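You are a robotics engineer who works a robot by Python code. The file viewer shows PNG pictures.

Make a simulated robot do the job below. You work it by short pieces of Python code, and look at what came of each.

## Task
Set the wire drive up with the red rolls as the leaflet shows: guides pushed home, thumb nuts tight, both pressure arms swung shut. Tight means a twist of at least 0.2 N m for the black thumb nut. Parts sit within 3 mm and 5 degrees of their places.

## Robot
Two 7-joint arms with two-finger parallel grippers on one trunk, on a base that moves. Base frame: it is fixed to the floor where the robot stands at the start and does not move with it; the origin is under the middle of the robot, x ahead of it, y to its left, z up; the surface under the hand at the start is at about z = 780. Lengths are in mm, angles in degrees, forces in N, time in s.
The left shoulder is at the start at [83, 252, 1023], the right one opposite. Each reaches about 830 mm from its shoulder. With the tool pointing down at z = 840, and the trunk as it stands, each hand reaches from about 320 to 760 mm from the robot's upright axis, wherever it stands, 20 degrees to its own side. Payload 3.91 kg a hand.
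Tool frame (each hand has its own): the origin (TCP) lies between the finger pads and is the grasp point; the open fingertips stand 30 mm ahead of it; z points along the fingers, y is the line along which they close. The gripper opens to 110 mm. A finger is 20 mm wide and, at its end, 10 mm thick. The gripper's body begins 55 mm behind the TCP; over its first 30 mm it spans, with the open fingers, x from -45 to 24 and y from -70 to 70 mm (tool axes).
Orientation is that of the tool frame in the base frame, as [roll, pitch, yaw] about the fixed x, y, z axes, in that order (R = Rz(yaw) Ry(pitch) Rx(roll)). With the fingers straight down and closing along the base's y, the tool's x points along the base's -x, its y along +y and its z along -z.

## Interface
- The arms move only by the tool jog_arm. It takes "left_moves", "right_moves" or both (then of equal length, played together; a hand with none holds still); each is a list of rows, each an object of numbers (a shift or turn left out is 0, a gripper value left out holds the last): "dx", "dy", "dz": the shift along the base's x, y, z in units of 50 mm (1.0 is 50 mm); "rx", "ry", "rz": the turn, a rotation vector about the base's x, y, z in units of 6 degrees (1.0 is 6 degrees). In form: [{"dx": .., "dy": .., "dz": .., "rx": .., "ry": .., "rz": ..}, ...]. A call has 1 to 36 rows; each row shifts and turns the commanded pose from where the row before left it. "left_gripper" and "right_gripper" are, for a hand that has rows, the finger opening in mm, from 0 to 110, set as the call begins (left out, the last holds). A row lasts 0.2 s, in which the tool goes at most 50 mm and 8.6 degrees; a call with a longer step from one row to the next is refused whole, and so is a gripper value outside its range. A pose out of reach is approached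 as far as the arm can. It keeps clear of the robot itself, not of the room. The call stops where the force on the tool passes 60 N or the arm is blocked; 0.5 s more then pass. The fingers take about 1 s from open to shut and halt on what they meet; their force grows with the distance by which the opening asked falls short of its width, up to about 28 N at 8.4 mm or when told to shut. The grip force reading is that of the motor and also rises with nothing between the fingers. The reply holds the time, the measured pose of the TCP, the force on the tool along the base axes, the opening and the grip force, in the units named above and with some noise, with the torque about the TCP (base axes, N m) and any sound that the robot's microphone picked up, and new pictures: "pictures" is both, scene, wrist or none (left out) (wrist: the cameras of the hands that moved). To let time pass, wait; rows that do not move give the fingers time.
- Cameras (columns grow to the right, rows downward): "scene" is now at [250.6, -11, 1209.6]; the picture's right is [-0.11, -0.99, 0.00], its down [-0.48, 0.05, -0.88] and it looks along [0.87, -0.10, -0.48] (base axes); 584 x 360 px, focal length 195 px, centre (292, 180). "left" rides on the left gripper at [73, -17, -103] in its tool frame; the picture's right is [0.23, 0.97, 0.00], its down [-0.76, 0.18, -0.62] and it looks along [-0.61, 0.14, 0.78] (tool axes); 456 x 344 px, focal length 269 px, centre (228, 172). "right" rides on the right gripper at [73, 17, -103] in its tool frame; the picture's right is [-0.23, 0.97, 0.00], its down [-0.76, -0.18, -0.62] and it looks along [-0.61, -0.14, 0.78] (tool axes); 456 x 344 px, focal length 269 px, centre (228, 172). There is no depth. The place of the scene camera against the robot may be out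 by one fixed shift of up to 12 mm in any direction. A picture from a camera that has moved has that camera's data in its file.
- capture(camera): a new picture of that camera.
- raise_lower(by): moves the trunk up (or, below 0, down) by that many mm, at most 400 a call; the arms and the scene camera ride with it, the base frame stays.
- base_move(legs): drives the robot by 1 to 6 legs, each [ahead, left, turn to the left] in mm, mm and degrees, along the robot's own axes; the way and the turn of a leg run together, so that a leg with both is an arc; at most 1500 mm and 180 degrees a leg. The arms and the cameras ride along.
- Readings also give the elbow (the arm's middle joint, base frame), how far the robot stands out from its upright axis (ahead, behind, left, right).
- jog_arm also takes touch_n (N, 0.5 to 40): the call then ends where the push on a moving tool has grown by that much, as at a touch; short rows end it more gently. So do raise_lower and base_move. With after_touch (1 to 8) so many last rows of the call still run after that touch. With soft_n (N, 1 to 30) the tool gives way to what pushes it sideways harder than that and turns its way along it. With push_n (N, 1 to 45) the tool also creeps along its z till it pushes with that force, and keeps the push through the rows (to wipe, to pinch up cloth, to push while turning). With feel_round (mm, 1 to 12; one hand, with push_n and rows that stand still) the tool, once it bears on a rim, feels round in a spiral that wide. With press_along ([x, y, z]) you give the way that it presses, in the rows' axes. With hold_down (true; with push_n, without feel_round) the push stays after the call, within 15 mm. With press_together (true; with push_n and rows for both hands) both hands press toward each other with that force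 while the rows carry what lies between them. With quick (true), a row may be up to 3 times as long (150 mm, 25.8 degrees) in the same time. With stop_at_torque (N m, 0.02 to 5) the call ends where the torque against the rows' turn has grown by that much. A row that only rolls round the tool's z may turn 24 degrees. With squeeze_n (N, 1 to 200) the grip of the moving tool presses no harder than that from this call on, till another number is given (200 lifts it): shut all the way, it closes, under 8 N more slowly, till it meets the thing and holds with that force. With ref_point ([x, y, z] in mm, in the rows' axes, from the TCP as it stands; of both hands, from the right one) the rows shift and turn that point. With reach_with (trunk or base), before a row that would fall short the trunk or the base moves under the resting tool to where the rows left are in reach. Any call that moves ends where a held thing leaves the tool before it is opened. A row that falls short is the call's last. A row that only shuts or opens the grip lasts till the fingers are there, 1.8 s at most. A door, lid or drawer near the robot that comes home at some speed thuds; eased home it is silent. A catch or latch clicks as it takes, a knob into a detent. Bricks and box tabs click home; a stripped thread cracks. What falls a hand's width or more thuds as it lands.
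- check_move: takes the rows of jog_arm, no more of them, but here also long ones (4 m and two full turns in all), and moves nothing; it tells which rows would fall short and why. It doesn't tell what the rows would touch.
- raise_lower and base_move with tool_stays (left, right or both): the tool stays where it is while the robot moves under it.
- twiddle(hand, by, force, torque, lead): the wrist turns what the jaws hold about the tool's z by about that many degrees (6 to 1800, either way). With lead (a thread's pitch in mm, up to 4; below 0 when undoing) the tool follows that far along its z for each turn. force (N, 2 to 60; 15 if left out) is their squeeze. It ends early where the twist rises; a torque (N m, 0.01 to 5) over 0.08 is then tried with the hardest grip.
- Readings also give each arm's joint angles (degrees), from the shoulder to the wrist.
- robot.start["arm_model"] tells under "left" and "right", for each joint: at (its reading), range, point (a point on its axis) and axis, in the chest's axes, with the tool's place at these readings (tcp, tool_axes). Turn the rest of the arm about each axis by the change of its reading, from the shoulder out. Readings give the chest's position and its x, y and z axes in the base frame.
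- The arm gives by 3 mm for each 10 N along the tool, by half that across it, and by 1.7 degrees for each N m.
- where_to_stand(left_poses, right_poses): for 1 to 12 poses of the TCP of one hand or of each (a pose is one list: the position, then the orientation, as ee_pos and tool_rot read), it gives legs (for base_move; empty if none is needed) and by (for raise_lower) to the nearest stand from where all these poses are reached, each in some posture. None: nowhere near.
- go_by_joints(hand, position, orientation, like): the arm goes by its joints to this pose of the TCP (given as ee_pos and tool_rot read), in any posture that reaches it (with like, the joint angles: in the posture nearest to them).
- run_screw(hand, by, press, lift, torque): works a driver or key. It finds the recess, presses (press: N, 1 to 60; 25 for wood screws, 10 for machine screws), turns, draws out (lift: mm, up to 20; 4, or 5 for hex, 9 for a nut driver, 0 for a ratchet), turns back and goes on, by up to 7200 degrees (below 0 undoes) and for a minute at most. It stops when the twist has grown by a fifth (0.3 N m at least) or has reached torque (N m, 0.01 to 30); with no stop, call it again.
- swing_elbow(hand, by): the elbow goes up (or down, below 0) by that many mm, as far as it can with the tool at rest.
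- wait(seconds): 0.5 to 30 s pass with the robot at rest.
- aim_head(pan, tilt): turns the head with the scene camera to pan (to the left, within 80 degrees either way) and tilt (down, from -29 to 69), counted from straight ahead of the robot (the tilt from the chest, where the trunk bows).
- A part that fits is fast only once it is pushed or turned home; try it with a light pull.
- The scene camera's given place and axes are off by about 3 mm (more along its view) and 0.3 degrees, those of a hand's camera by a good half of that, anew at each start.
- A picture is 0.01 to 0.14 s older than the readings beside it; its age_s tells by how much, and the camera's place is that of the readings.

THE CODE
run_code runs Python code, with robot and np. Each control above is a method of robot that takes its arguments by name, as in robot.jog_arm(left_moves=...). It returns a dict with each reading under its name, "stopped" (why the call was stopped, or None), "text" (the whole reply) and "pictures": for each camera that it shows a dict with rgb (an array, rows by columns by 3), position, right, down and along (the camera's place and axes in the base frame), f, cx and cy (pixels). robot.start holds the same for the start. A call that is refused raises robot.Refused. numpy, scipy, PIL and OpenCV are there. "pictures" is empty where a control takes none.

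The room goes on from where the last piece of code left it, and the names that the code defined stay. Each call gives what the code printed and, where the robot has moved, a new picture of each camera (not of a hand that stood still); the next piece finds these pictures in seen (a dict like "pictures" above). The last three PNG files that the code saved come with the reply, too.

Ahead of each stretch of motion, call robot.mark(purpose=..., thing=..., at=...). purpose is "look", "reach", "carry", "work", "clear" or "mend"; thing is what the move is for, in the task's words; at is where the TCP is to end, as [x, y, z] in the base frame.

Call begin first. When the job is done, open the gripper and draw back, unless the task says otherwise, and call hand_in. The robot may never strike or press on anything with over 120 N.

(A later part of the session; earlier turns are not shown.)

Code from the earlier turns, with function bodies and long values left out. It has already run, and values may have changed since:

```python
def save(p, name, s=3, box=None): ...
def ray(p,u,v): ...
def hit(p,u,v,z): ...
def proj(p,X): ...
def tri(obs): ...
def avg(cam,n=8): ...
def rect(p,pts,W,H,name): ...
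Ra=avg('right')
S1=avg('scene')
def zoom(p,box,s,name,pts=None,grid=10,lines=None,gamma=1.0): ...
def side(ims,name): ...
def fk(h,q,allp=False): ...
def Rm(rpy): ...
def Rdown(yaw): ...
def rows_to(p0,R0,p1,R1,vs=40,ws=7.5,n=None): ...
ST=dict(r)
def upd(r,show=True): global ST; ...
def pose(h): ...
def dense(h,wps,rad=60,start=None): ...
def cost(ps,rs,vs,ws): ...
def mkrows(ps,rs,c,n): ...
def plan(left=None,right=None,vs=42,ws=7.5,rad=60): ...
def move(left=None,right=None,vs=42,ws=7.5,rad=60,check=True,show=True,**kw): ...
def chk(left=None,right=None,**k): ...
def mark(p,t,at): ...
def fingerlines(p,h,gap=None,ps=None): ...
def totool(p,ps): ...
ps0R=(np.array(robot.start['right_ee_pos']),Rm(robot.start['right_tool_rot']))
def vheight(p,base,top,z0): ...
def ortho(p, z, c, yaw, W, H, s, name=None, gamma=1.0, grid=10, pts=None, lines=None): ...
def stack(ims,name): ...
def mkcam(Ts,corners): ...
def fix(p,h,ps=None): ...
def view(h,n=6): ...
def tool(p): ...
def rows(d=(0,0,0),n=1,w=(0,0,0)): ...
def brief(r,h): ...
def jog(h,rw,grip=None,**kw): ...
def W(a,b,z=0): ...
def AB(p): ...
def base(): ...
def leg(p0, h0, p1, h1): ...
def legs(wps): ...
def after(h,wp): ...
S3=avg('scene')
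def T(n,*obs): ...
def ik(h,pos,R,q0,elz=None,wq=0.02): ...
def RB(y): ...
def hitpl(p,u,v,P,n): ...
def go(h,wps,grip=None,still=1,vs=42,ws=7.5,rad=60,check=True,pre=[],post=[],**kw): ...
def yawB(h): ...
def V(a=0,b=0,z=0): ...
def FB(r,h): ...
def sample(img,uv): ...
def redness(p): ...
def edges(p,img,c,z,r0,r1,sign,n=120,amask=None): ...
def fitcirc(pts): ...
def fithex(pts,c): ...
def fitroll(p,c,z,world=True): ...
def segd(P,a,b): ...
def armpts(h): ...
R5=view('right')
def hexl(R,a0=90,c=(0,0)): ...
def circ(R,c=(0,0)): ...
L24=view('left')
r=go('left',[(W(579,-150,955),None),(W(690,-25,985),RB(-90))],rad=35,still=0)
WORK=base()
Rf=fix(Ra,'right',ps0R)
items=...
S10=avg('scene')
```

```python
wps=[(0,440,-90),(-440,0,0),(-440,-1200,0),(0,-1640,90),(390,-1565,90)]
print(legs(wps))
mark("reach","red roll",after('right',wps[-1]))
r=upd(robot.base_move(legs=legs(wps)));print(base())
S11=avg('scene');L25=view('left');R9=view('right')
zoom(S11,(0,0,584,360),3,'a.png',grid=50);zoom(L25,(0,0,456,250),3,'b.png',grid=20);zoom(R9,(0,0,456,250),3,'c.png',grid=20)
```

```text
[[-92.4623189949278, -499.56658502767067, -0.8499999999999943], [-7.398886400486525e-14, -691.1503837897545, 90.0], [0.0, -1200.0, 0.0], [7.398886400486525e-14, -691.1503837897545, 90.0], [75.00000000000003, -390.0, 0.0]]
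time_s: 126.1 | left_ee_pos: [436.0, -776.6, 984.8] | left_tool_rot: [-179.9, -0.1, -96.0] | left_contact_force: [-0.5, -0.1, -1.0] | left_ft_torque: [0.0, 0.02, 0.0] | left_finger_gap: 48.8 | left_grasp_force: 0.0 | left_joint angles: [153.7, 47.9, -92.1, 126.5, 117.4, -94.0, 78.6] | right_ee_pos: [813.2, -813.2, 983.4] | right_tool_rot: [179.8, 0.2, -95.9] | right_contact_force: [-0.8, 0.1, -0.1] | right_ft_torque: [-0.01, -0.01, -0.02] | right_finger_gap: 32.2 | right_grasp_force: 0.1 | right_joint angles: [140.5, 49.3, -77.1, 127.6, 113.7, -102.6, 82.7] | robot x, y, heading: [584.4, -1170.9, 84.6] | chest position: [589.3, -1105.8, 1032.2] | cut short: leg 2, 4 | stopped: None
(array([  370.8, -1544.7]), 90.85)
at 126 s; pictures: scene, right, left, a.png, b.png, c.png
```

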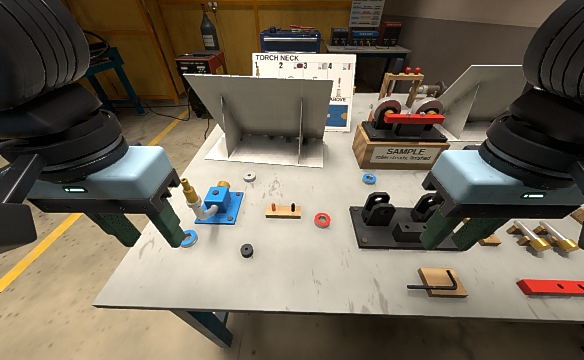

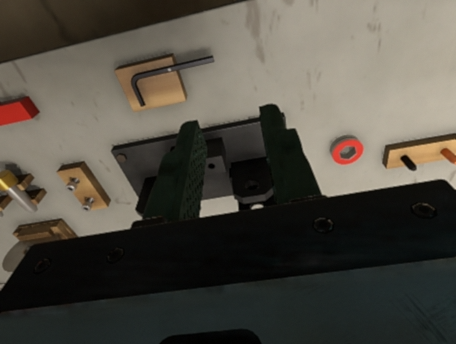

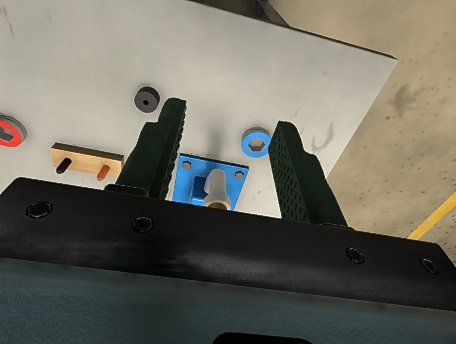

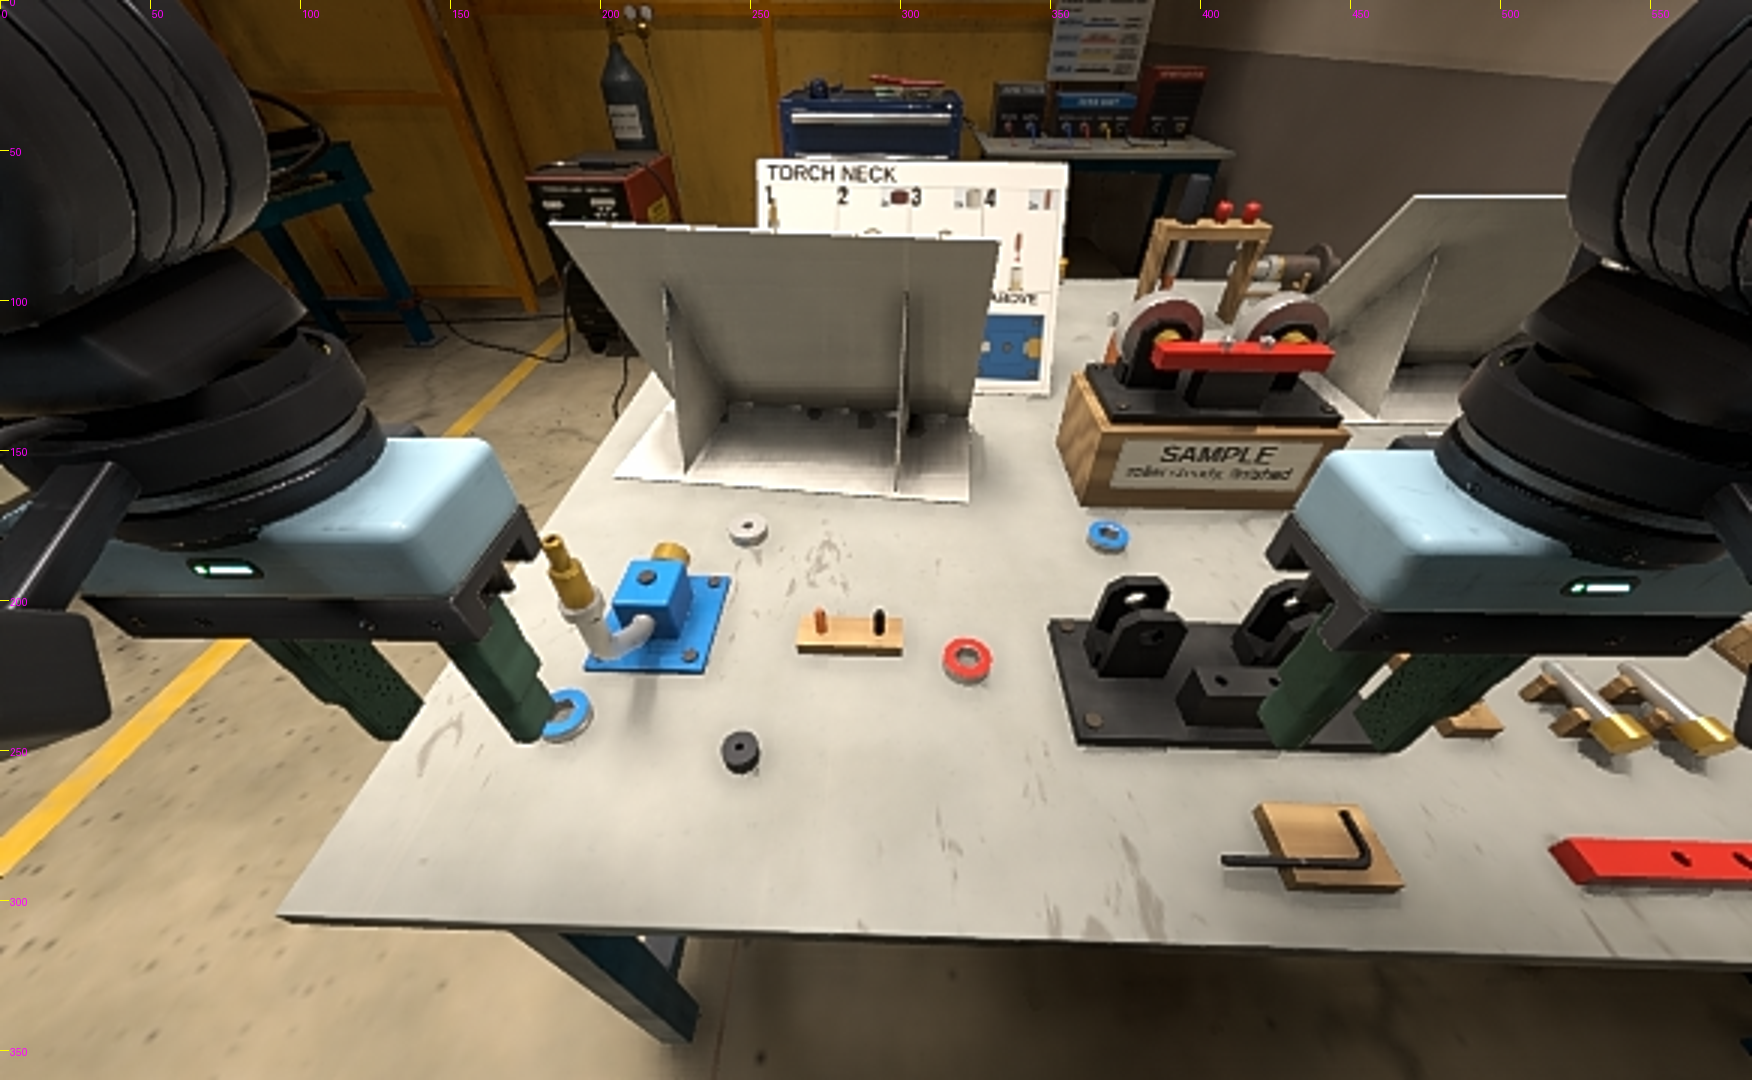

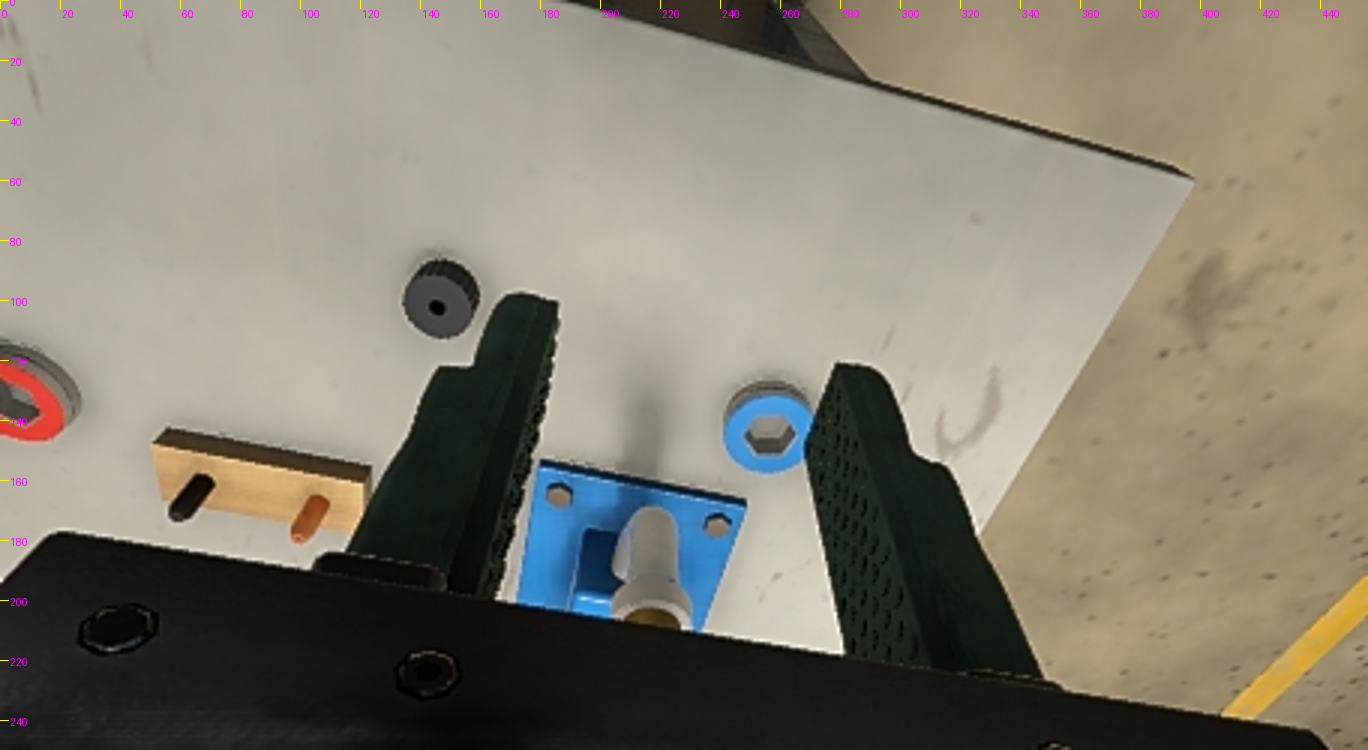

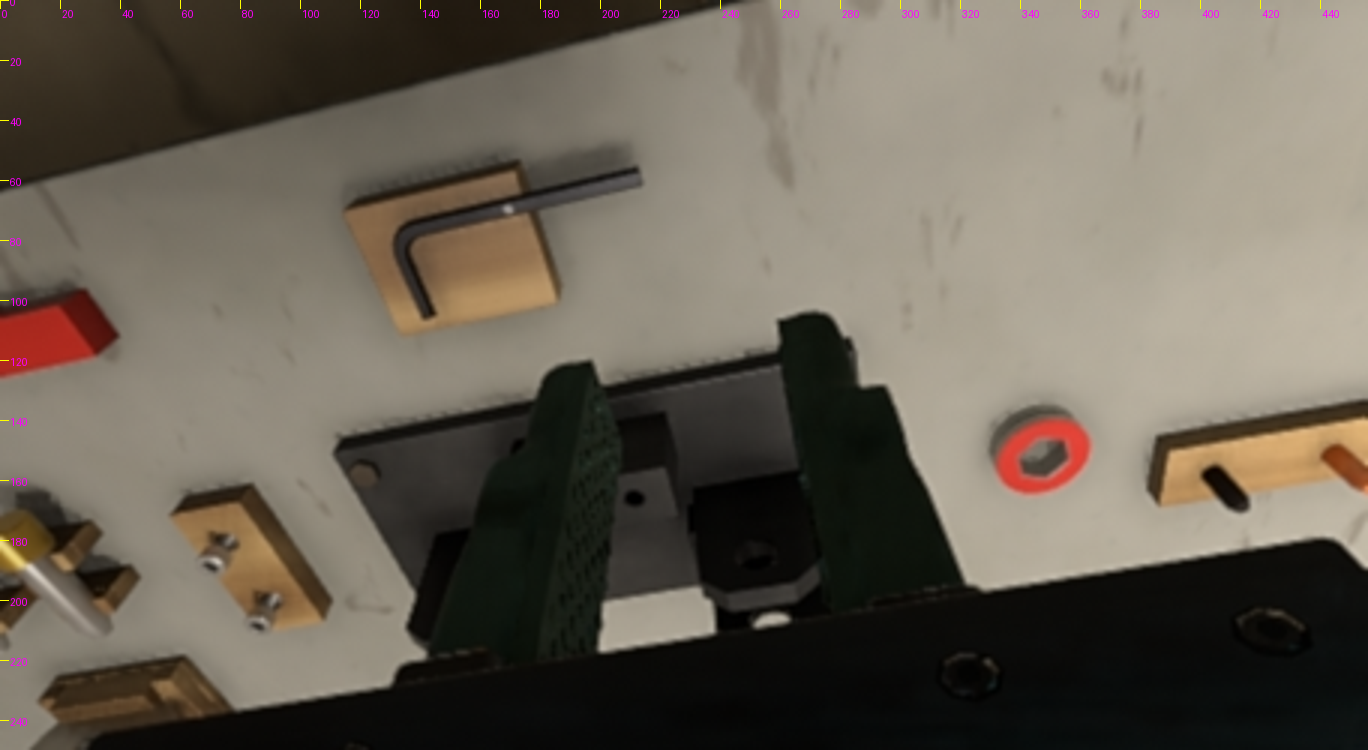

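```python
x,hx=fitroll(R9,hit(R9,347.5,151.5,793),793)
T('black pin',(R9,413.5,167.5),(L25,59,171.3))
T('wood corner',(R9,383,159.5),(L25,50.5,148.3))
print('nut',[AB(hit(L25,145.7,102.3,z)) for z in(793,795,797)])
T('nut',(L25,145.7,102.3),(S11,739/3,747/3))
T('neck tip',(S11,553/3,538/3),(S1,510,183))
T('collar',(L25,217.5,206),(S11,580/3,603/3))
T('bracket top',(R9,252,201),(S11,1148/3,613/3))
print('bracket corner',AB(hit(R9,273.5,192,840)),AB(hit(R9,284,114,787)))
zoom(L25,(120,75,170,125),14,'a.png',grid=5,gamma=0.6)
```

```text
z 793 circle [  432.8 -1005.    793. ] R 19.90 e 0.20 hex [  432.5 -1004.4   793. ] AF 20.76 vertex(bench) 37.4 e 0.22
black pin [ 359.7 -982.8  818.9] [[0.1, 0.3], [0.1, -0.3]]
wood corner [ 385.1 -986.2  789.3] [[-0.6, -3.8], [-0.9, 3.7]]
nut [array([  261.6, -1090.4,   793. ]), array([  261.1, -1091.4,   795. ]), array([  260.7, -1092.4,   797. ])]
nut [  262.5 -1088.9   788.1] [[0.2, -0.8], [0.1, -0.5]]
neck tip [  163.6 -1042.8   949.2] [[-1.0, 0.1], [-1.0, -0.1]]
collar [  162.6 -1043.3   892.3] [[0.0, -0.8], [-0.0, -0.4]]
bracket top [  565.7 -1010.8   855.2] [[0.0, -2.5], [0.2, -1.3]]
bracket corner [  538.9 -1001.    840. ] [  509.9 -1077.1   787. ]
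at 126 s; pictures: a.png
```

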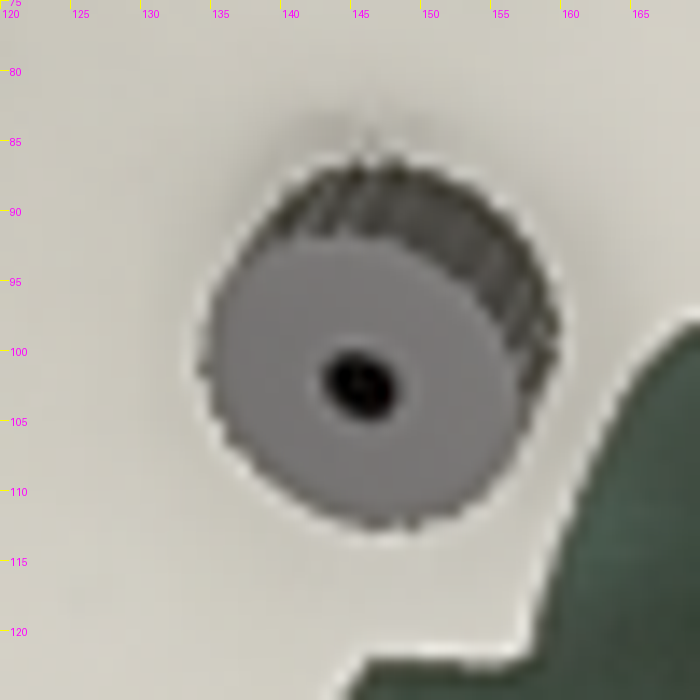

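```python
def go2(left,right,lg=None,rg=None,still=1,vs=35,ws=7.5,rad=40,pre=[],**kw):
    rw=plan(left,right,vs,ws,rad)
    for k in rw:rw[k]=pre+rw[k]+(rows(n=still) if still else [])
    t=robot.check_move(**rw)['text']
    if 'every row is in reach' not in t: raise RuntimeError('CHECK: '+t)
    if lg is not None:kw['left_gripper']=lg
    if rg is not None:kw['right_gripper']=rg
    r=robot.jog_arm(**rw,**kw)
    for h in('left','right'):brief(r,h);print('  AB',AB(pose(h)[0]),'yaw',round(yawB(h),1),'elbow',AB(ST[h+'_elbow']))
    return r
mark("reach","red roll and black thumb nut",W(433,-1005,813))
r=go2([(W(261,-1091,960),RB(140)),(W(261,-1091,855),None)],[(W(433,-1005,960),RB(97.4)),(W(433,-1005,855),None)],lg=40,rg=54)
L26=view('left');R10=view('right')
for z in(791,793):x,hx=fitroll(R10,W(433,-1005),z)
zoom(L26,(190,70,270,150),10,'a.png',grid=5,gamma=0.6)
```

```text
left 128.7 pos [525.5, -707.0, 855.3] rot [-180.0, 0.0, -46.5] F [1.2, -0.1, -0.5] mF None T [0.0, 0.01, 0.01] gap 40.0 grip 0.1 q [143.9, 29.4, -108.2, 112.7, 102.6, -76.1, 128.1] ["left joints allow a turn about the tool's z of: [300.0, -60.0]", "right joints allow a turn about the tool's z of: [110.0, -230.0]"] stopped: None
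  AB [  261.7 -1090.    855.3] yaw 139.8 elbow [  -25.8 -1179.3  1112.4]
right 128.7 pos [705.2, -639.8, 854.9] rot [179.9, 0.0, -89.0] F [-0.3, 0.3, 0.2] mF None T [0.0, -0.02, 0.02] gap 54.1 grip 0.1 q [127.0, 21.6, -89.3, 90.6, 92.3, -91.5, 62.7] ["left joints allow a turn about the tool's z of: [300.0, -60.0]", "right joints allow a turn about the tool's z of: [110.0, -230.0]"] stopped: None
  AB [  433.  -1003.6   854.9] yaw 97.2 elbow [  710.4 -1138.5  1036.2]
z 791 circle [  433.8 -1003.9   791. ] R 20.12 e 0.07 hex [  434.  -1003.6   791. ] AF 21.68 vertex(bench) 41.7 e 0.09
z 793 circle [  433.7 -1004.8   793. ] R 19.88 e 0.07 hex [  433.9 -1004.5   793. ] AF 21.42 vertex(bench) 41.7 e 0.08
at 129 s; pictures: scene, right, left, a.png
```

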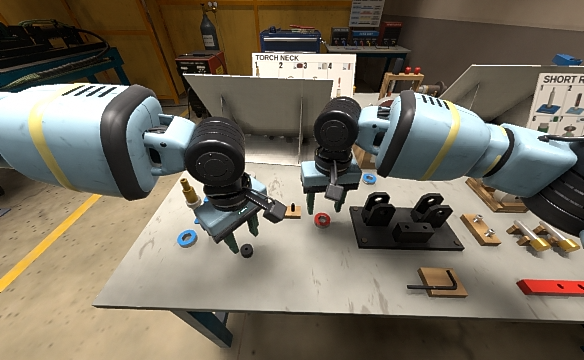

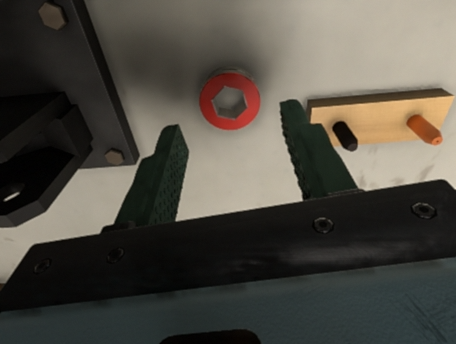

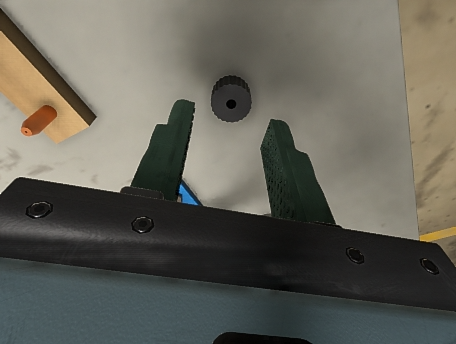

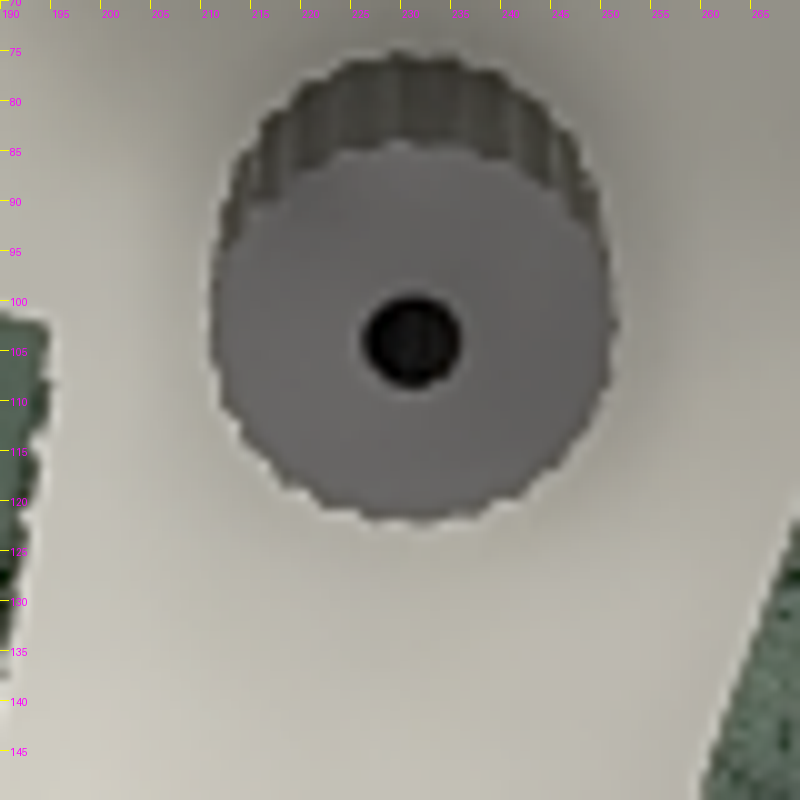

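```python
X=T('nut',(L25,145.7,102.3),(L26,231.2,104.1))
for z in(793,795):
    c=hit(L26,231.2,104.1,z);print(z,AB(c),[round(np.linalg.norm(hit(L26,u,v,z)-c),1) for u,v in[(211,103),(251.5,103),(231,84),(231,122),(226.2,104)]])
f=hit(L26,231,84,794);print('bottom',AB(hitpl(L26,231,75,f,pose('left')[1][:,0])))
pts=armpts('left');print(segd(np.array([163,-1043,949+42]),pts[4],pts[5]))
```

```text
nut [  261.  -1091.2   795.2] [[0.1, 0.3], [0.3, -0.4]]
793 [  259.9 -1090.4   793. ] [np.float64(13.3), np.float64(13.3), np.float64(13.4), np.float64(13.1), np.float64(3.3)]
795 [  260.7 -1090.8   795. ] [np.float64(13.1), np.float64(13.2), np.float64(13.3), np.float64(13.0), np.float64(3.2)]
bottom [  272.2 -1096.6   777.5]
97.96735626672398
at 129 s; pictures: none, as the robot has not moved
```

```python
r=go2([(W(260.9,-1090.9,814),RB(140))],[(W(433.7,-1004.3,812.5),RB(101.7))],vs=14)
L27=view('left');R11=view('right')
fitroll(tool(R11),(0,0),pose('right')[0][2]-792,False)
def gray(p): return np.array(p['rgb'],float).mean(2)
def fithole(p,c,z,r0=1.5,r1=6,sign=1):
    img=np.log(gray(p)+8);c=np.array(c[:2],float)
    for it in range(4):
        pts,w=edges(p,img,c,z,r0,r1,sign,n=60);x,e=fitcirc(pts[w>0.4*np.median(w)]);c=x[:2]
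    return np.round(x,2).tolist(),round(e,2)
zt=pose('left')[0][2]-795.5
print(zt,fithole(tool(L27),(0,0),zt,1,7),fithole(tool(L27),(0,0),zt,10,16))
side([ortho(tool(L27),zt,(0,0),0,60,60,10,gamma=0.6,grid=5,lines=[circ(13)]),ortho(tool(R11),pose('right')[0][2]-792,(0,0),0,60,60,10,gamma=0.6,grid=5,lines=[circ(20)])],'a.png')
```

```text
left 130.1 pos [524.1, -708.6, 813.7] rot [179.9, 0.0, -46.0] F [0.1, 0.6, 0.4] mF None T [-0.01, 0.02, 0.0] gap 40.0 grip 0.0 q [139.7, 29.0, -110.6, 113.2, 97.4, -73.0, 130.1] ["left joints allow a turn about the tool's z of: [300.0, -40.0]", "right joints allow a turn about the tool's z of: [110.0, -230.0]"] stopped: None
  AB [  260.5 -1091.7   813.7] yaw 140.2 elbow [  -23.7 -1172.2  1092.3]
right 130.1 pos [704.3, -642.6, 812.9] rot [179.9, 0.1, -84.7] F [0.1, 0.3, 0.3] mF None T [-0.05, 0.04, 0.01] gap 54.1 grip 0.1 q [122.9, 21.8, -91.0, 91.2, 88.4, -88.4, 58.7] ["left joints allow a turn about the tool's z of: [300.0, -40.0]", "right joints allow a turn about the tool's z of: [110.0, -230.0]"] stopped: None
  AB [  432.4 -1006.5   812.9] yaw 101.6 elbow [  713.9 -1137.   1012.9]
z 20.899999999999977 circle [-1.17, -0.88, 20.01] e 0.11 hex [-1.44, -1.03, 10.92] vertex(tool) 59.5 e 0.06
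18.200000000000045 ([-0.35, -0.67, 3.25], np.float64(0.04)) ([0.54, -0.71, 13.6], np.float64(0.29))
at 130 s; pictures: scene, right, left, a.png
```

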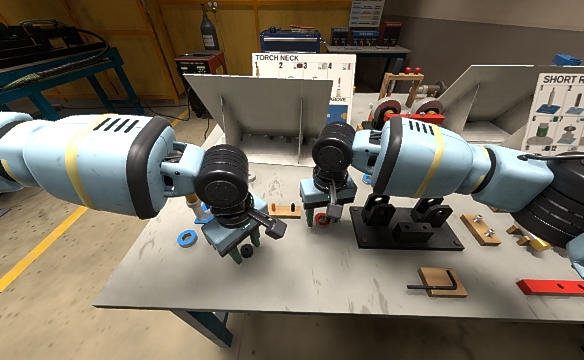

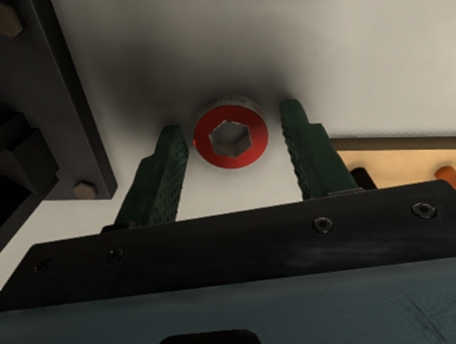

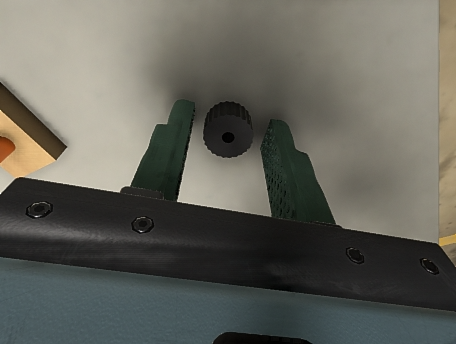

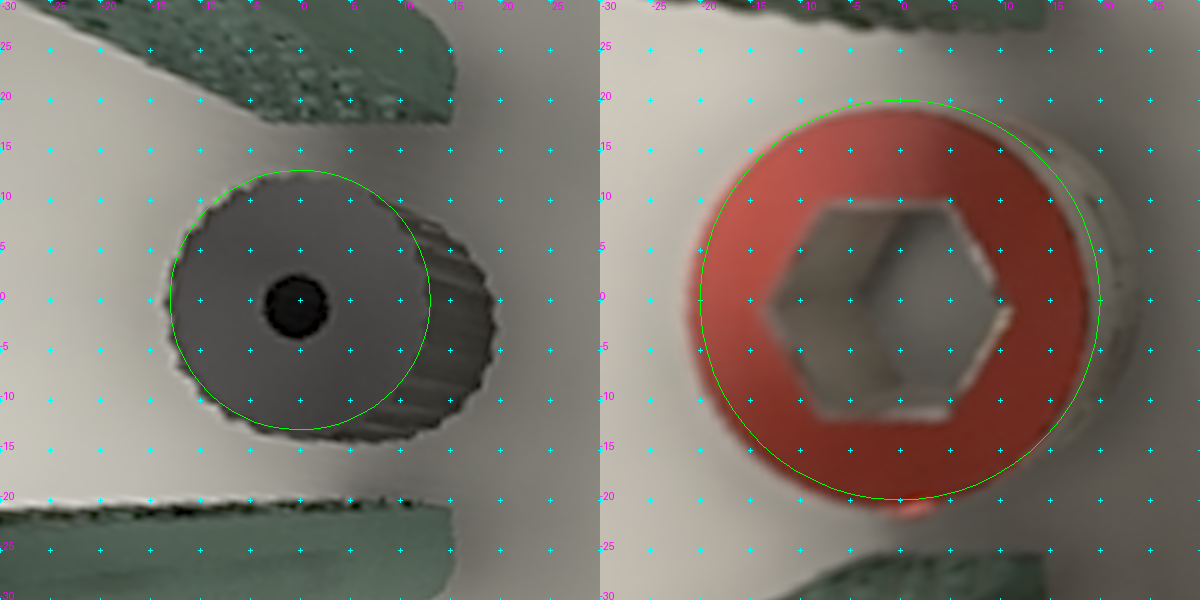

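```python
r=robot.jog_arm(left_moves=rows(n=3),right_moves=rows(n=3),left_gripper=0,right_gripper=0);brief(r,'left');brief(r,'right')
assert 22<r['left_finger_gap']<28 and 36<r['right_finger_gap']<41
def REL(x,y,z):
    p,h=base();t=np.radians(h);return W(p[0]+x*np.cos(t)-y*np.sin(t),p[1]+x*np.sin(t)+y*np.cos(t),z)
mark("carry","red roll and black thumb nut",REL(385,-180,995))
r=go2([(W(260.5,-1091.7,985),RB(130)),(REL(385,180,995),RB(90))],[(W(432.4,-1006.5,975),RB(98)),(REL(385,-180,995),RB(90))],pre=rows((0,0,5),1),vs=42,still=0)
L28=view('left');R12=view('right')
fitroll(tool(R12),(0,0),20.9,False);print(fithole(tool(L28),(0,0),18.2,1,7))
```

```text
left 131.3 pos [524.2, -708.7, 813.6] rot [179.9, 0.0, -46.0] F [0.3, -0.3, 0.7] mF [0.13, 0.03, -0.1] T [-0.02, 0.03, -0.03] gap 24.8 grip 27.5 q [139.6, 29.0, -110.5, 113.2, 97.4, -73.0, 130.1] ["left joints allow a turn about the tool's z of: [300.0, -40.0]", "right joints allow a turn about the tool's z of: [110.0, -230.0]"] stopped: None
right 131.3 pos [704.6, -642.6, 812.8] rot [179.9, 0.1, -84.7] F [0.1, 0.1, 0.2] mF [0.06, -0.11, -0.03] T [0.0, 0.01, -0.04] gap 38.9 grip 27.8 q [122.9, 21.9, -91.0, 91.2, 88.4, -88.4, 58.7] ["left joints allow a turn about the tool's z of: [300.0, -40.0]", "right joints allow a turn about the tool's z of: [110.0, -230.0]"] stopped: None
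left 134.2 pos [442.5, -770.0, 1001.5] rot [-179.9, 0.2, -96.3] F [0.1, 0.2, -1.7] mF None T [0.01, 0.02, -0.03] gap 24.8 grip 27.8 q [151.1, 46.3, -86.9, 123.7, 117.7, -97.7, 79.0] ["left joints allow a turn about the tool's z of: [260.0, -100.0]", "right joints allow a turn about the tool's z of: [90.0, -260.0]"] stopped: None
  AB [  186.1 -1161.6  1001.5] yaw 89.9 elbow [ -105.4 -1245.8  1134. ]
right 134.2 pos [801.0, -804.5, 1000.9] rot [-180.0, 0.2, -96.2] F [-0.1, 0.1, -0.9] mF None T [0.02, 0.02, 0.01] gap 38.9 grip 27.7 q [145.4, 46.3, -80.4, 124.1, 116.1, -101.6, 82.5] ["left joints allow a turn about the tool's z of: [260.0, -100.0]", "right joints allow a turn about the tool's z of: [90.0, -260.0]"] stopped: None
  AB [  546.2 -1156.9  1000.9] yaw 90.1 elbow [  835.9 -1224.2  1114.6]
z 20.9 circle [-2.03, -0.39, 20.08] e 0.18 hex [-1.64, -0.52, 11.02] vertex(tool) 60.0 e 0.09
([-0.5, -0.05, 3.27], np.float64(0.03))
at 134 s; pictures: scene, right, left
```

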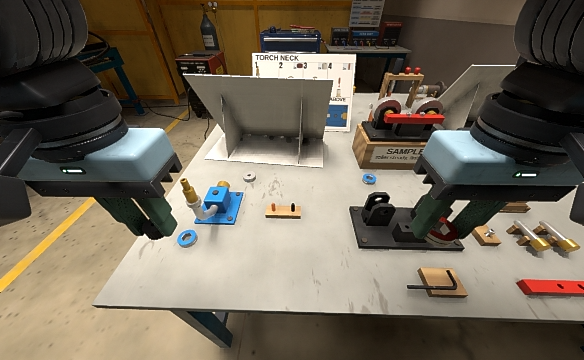

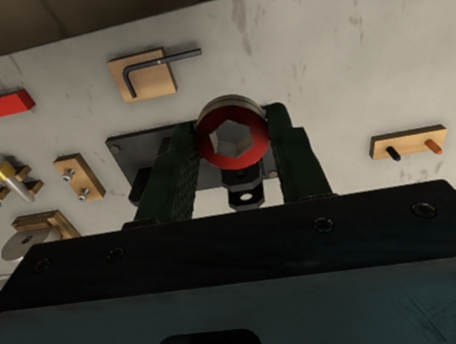

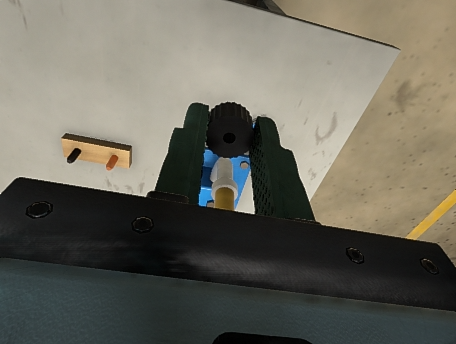

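```python
S12=avg('scene')
wps=[(0,-1640,90),(-440,-1200,0),(-440,0,0),(0,440,-90),(540,350,-90)]
mark("carry","red roll and black thumb nut",after('right',wps[-1]))
r=upd(robot.base_move(legs=legs(wps)));print(base())
S13=avg('scene');L29=view('left');R13=view('right')
zoom(L29,(0,0,456,250),3,'b.png',grid=20);zoom(R13,(0,0,456,250),3,'c.png',grid=20)
```

```text
time_s: 165.5 | left_ee_pos: [1130.5, 302.9, 1001.3] | left_tool_rot: [-179.9, 0.3, 83.9] | left_contact_force: [-0.1, -0.9, -0.3] | left_ft_torque: [0.02, -0.03, 0.0] | left_finger_gap: 24.8 | left_grasp_force: 27.7 | left_joint angles: [151.1, 46.4, -86.9, 123.7, 117.6, -97.7, 79.1] | right_ee_pos: [771.6, 338.8, 999.5] | right_tool_rot: [180.0, 0.1, 83.8] | right_contact_force: [-0.9, -0.5, 0.1] | right_ft_torque: [0.04, 0.01, -0.03] | right_finger_gap: 38.9 | right_grasp_force: 28.2 | right_joint angles: [145.3, 46.3, -80.4, 124.0, 116.0, -101.6, 82.4] | robot x, y, heading: [993.1, 710.3, -95.1] | chest position: [983.0, 638.6, 1033.8] | cut short: leg 2, 4 | stopped: None
(array([572.2, 369.8]), -88.85)
at 165 s; pictures: scene, right, left, b.png, c.png
```

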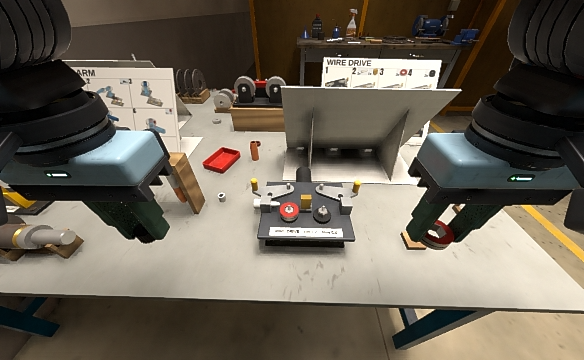

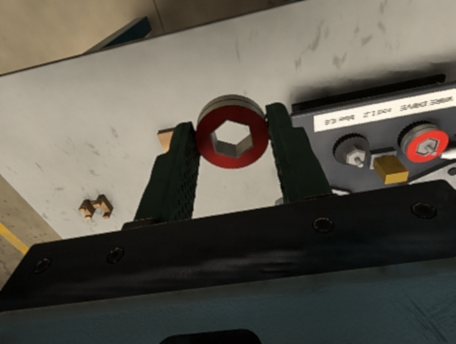

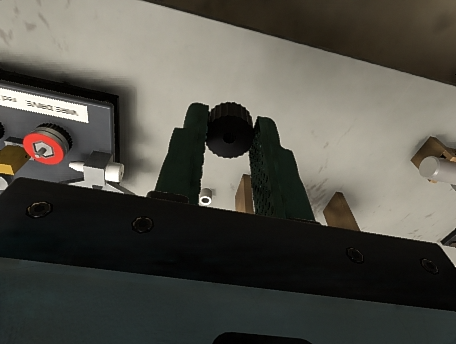

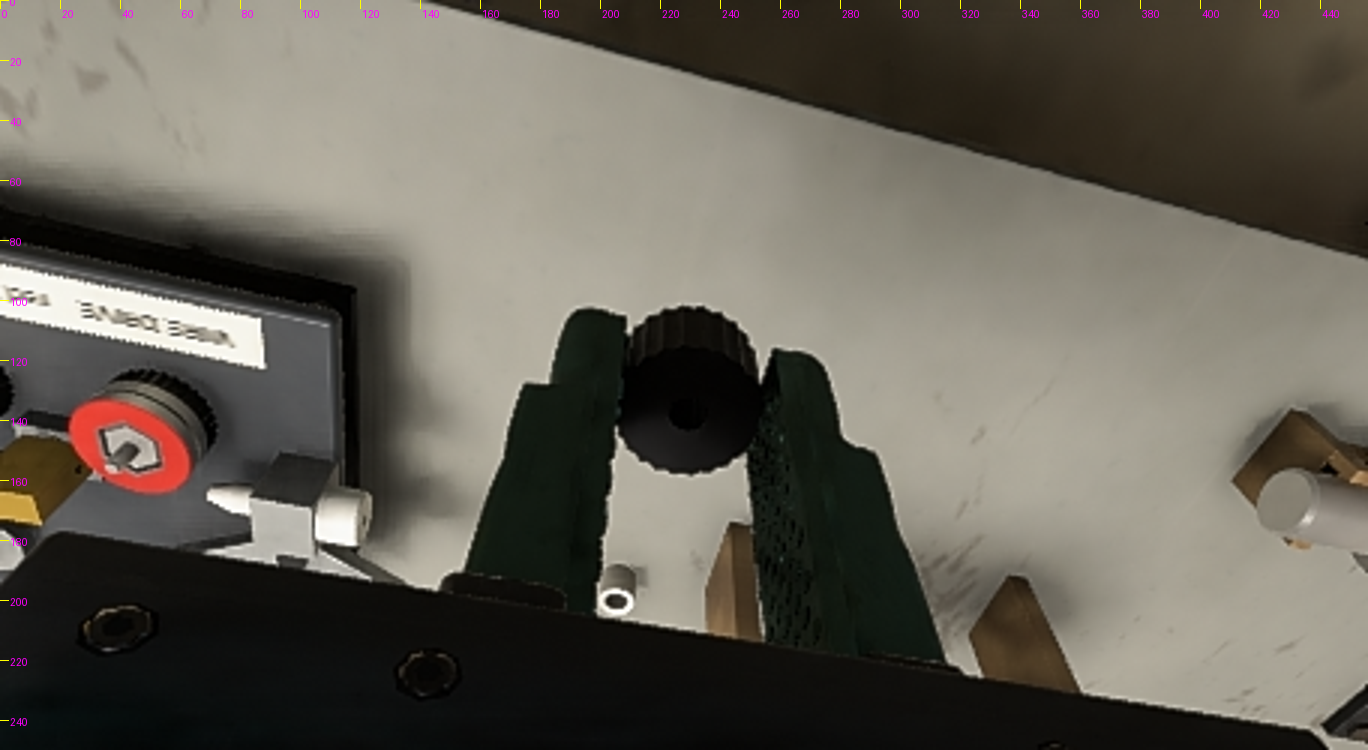

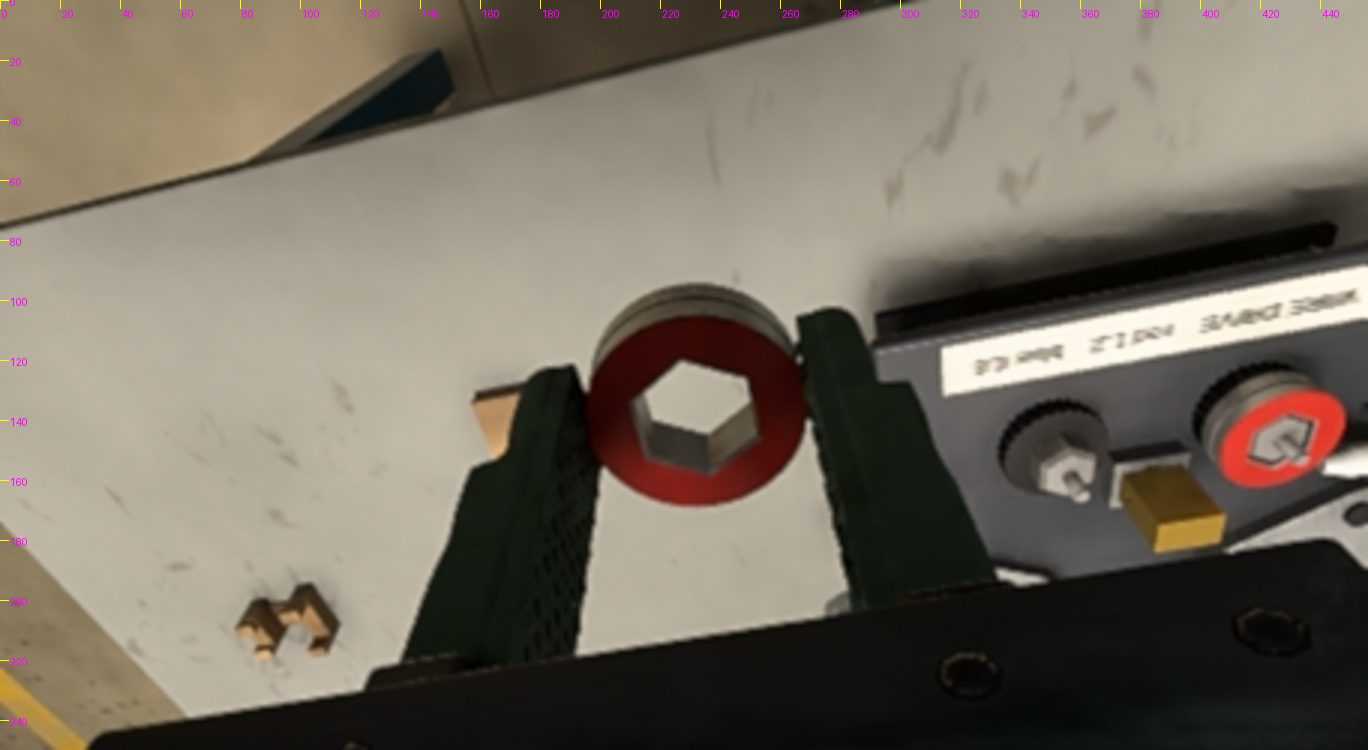

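```python
sR=AB(hit(R13,360.3,164.2,876));print('stud R',sR);fitroll(R13,W(579,-152),863);fitroll(L29,W(579,-152),863)
x,hx=fitroll(tool(R13),(0,0),20.7,False)
assert np.linalg.norm(sR[:2]-[507,-151.7])<2.5
# tool x = +b, tool y = +a at yaw -90
tg=np.array([507-x[1],-151.7-x[0]])
mark("carry","red roll",W(*tg,883))
r=go('right',[(W(*tg,940),RB(-90.3)),(W(*tg,899),None)],vs=32,rad=20)
R14=view('right');zr=pose('right')[0][2]-20.7
x,hx=fitroll(R14,W(507,-152),zr);fitroll(R14,W(579,-152),863)
side([ortho(R14,876,W(507,-151.7)[:2],-6.25,50,50,14,gamma=0.6,grid=5,lines=[circ(2.5)]),ortho(R5,862.5,W(507,-151.7)[:2],-6.25,50,50,14,gamma=0.8,grid=5,lines=[hexl(9.3,89.7)])],'a.png')
```

```text
stud R [ 505.8 -147.9  876. ]
z 863 circle [ 579.5 -151.3  863. ] R 20.30 e 0.15 hex [ 579.6 -151.6  863. ] AF 21.33 vertex(bench) 29.2 e 0.14
z 863 circle [ 577.6 -153.8  863. ] R 20.28 e 0.13 hex [ 577.3 -154.3  863. ] AF 21.45 vertex(bench) 29.9 e 0.17
z 20.7 circle [-1.22, -0.37, 19.76] e 0.14 hex [-1.34, -0.32, 11.1] vertex(tool) 59.9 e 0.08
Traceback (most recent call last):
  File "code64", line 4, in <module>
    assert np.linalg.norm(sR[:2]-[507,-151.7])<2.5
           ^^^^^^^^^^^^^^^^^^^^^^^^^^^^^^^^^^^^^^^
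AssertionError
at 165 s; pictures: none, as the robot has not moved
```

```python
mark("carry","red roll",W(507,-150.5,883))
r=go('right',[(W(507,-160,945),RB(-90.3))],vs=36)
R14=view('right')
fitroll(R14,W(579,-152),863)
side([ortho(R14,862.5,W(507,-151.7)[:2],-6.25,50,50,14,gamma=0.6,grid=5,lines=[hexl(9.3,89.7)]),ortho(R5,862.5,W(507,-151.7)[:2],-6.25,50,50,14,gamma=0.8,grid=5,lines=[hexl(9.3,89.7)])],'a.png')
```

```text
right 167.5 pos [871.6, 189.9, 945.6] rot [-179.9, 0.0, 83.4] F [0.8, -0.8, -1.8] mF None T [0.0, 0.01, 0.02] gap 38.9 grip 27.7 q [137.5, 21.4, -87.8, 91.1, 102.2, -96.7, 71.9] ["right joints allow a turn about the tool's z of: [100.0, -240.0]"] stopped: None
  AB [ 508.1 -160.7  945.6] yaw -90.4
z 863 circle [ 579.3 -151.9  863. ] R 20.21 e 0.06 hex [ 579.4 -152.   863. ] AF 21.41 vertex(bench) 29.5 e 0.04
at 167 s; pictures: scene, right, a.png
```

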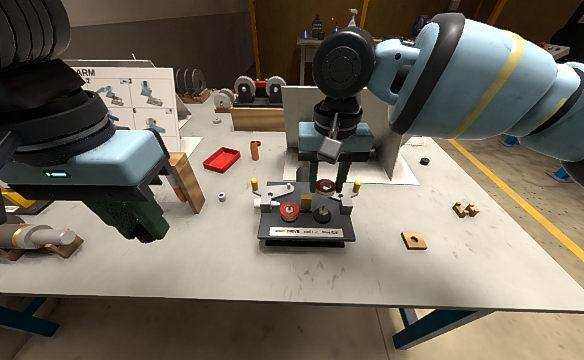

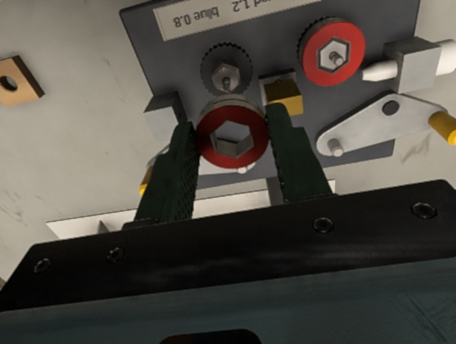

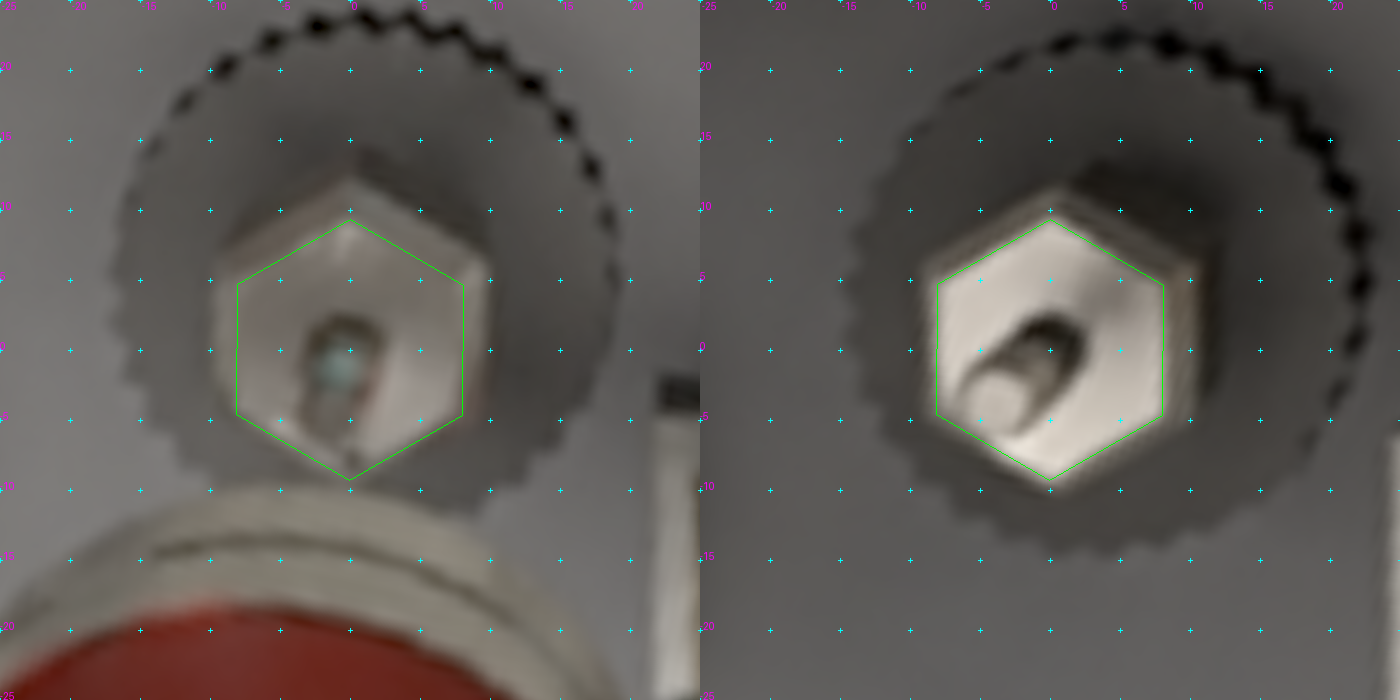

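```python
tg=np.array([507.2,-150.5])
r=go('right',[(W(*tg,922),RB(-90.3)),(W(*tg,899),None)],vs=16,rad=8)
R15=view('right');zr=pose('right')[0][2]-20.7
x,hx=fitroll(R15,W(507,-152),zr);fitroll(R15,W(579,-152),863)
ortho(R15,876,W(507,-151.7)[:2],-6.25,50,50,14,'a.png',gamma=0.6,grid=5,lines=[circ(2.5)])
```

```text
right 168.9 pos [871.5, 200.7, 899.3] rot [-179.9, 0.0, 83.4] F [0.0, 0.0, -1.0] mF None T [-0.02, 0.01, 0.0] gap 38.9 grip 28.0 q [133.2, 23.1, -89.5, 96.2, 98.3, -93.0, 74.6] ["right joints allow a turn about the tool's z of: [100.0, -240.0]"] stopped: None
  AB [ 506.8 -150.   899.3] yaw -90.4
z 878.5999999999999 circle [ 506.3 -151.4  878.6] R 20.08 e 0.12 hex [ 506.3 -151.6  878.6] AF 21.64 vertex(bench) 29.7 e 0.08
z 863 circle [ 579.4 -151.9  863. ] R 20.25 e 0.10 hex [ 579.6 -152.1  863. ] AF 21.62 vertex(bench) 29.5 e 0.07
at 169 s; pictures: scene, right, a.png
```

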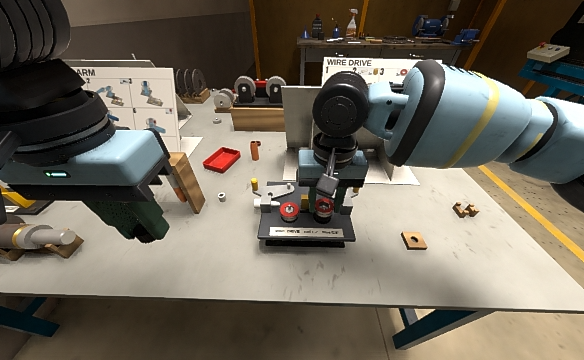

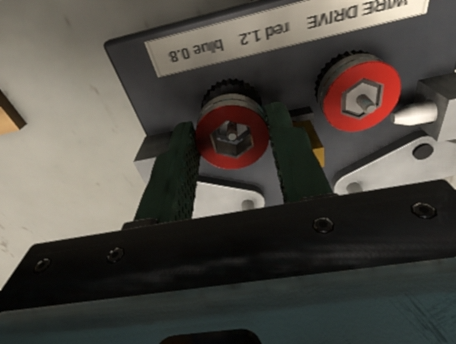

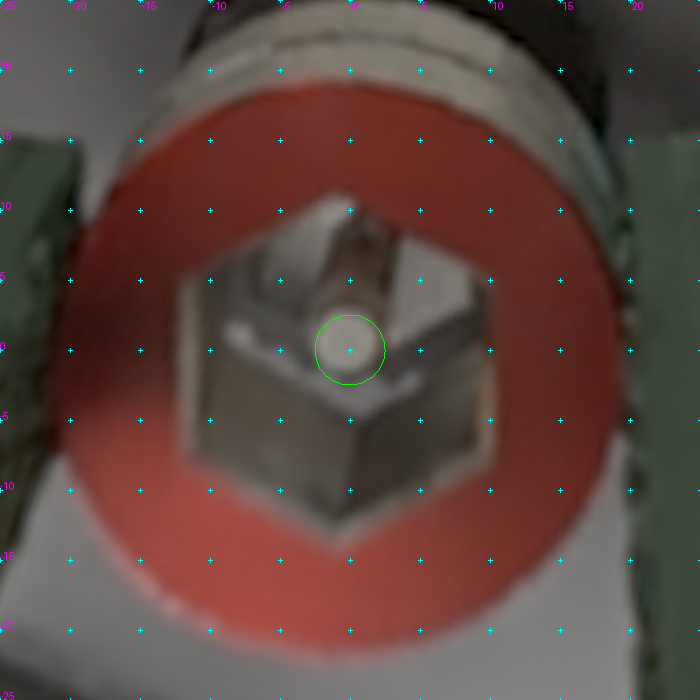

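```python
r=jog('right',rows(V(0.5,0.1,-2),1)+rows(V(0,0,-17),9)+rows(n=2),touch_n=8);print(AB(pose('right')[0]),FB(r,'right'))
R16=view('right');zoom(R16,(130,50,420,190),5,'a.png',gamma=0.6)
fitroll(tool(R16),(0,0),20.7,False)
```

```text
right 171.8 pos [872.5, 199.3, 883.9] rot [-179.9, 0.0, 83.4] F [-0.5, 1.2, 0.3] mF [-3.1, 0.54, 6.53] T [-0.01, -0.03, 0.02] gap 38.9 grip 27.8 q [132.2, 23.1, -91.3, 96.6, 97.2, -91.0, 74.7] ["right joints allow a turn about the tool's z of: [100.0, -240.0]", "stopped in row 12 (right hand): the force on the tool changed by as much as was asked; the commanded pose now lies on the row's line, as far along as the tool got"] stopped: stopped in row 12 (right hand): the force on the tool changed by as much as was asked; the commanded pose now lies on the row's line, as far along as the tool got
[ 508.  -151.3  883.9] [-3.1  0.2  6.5]
z 20.7 circle [-1.31, -0.46, 20.13] e 0.13 hex [-1.61, -0.3, 10.79] vertex(tool) 1.0 e 0.08
at 172 s; pictures: scene, right, a.png
```

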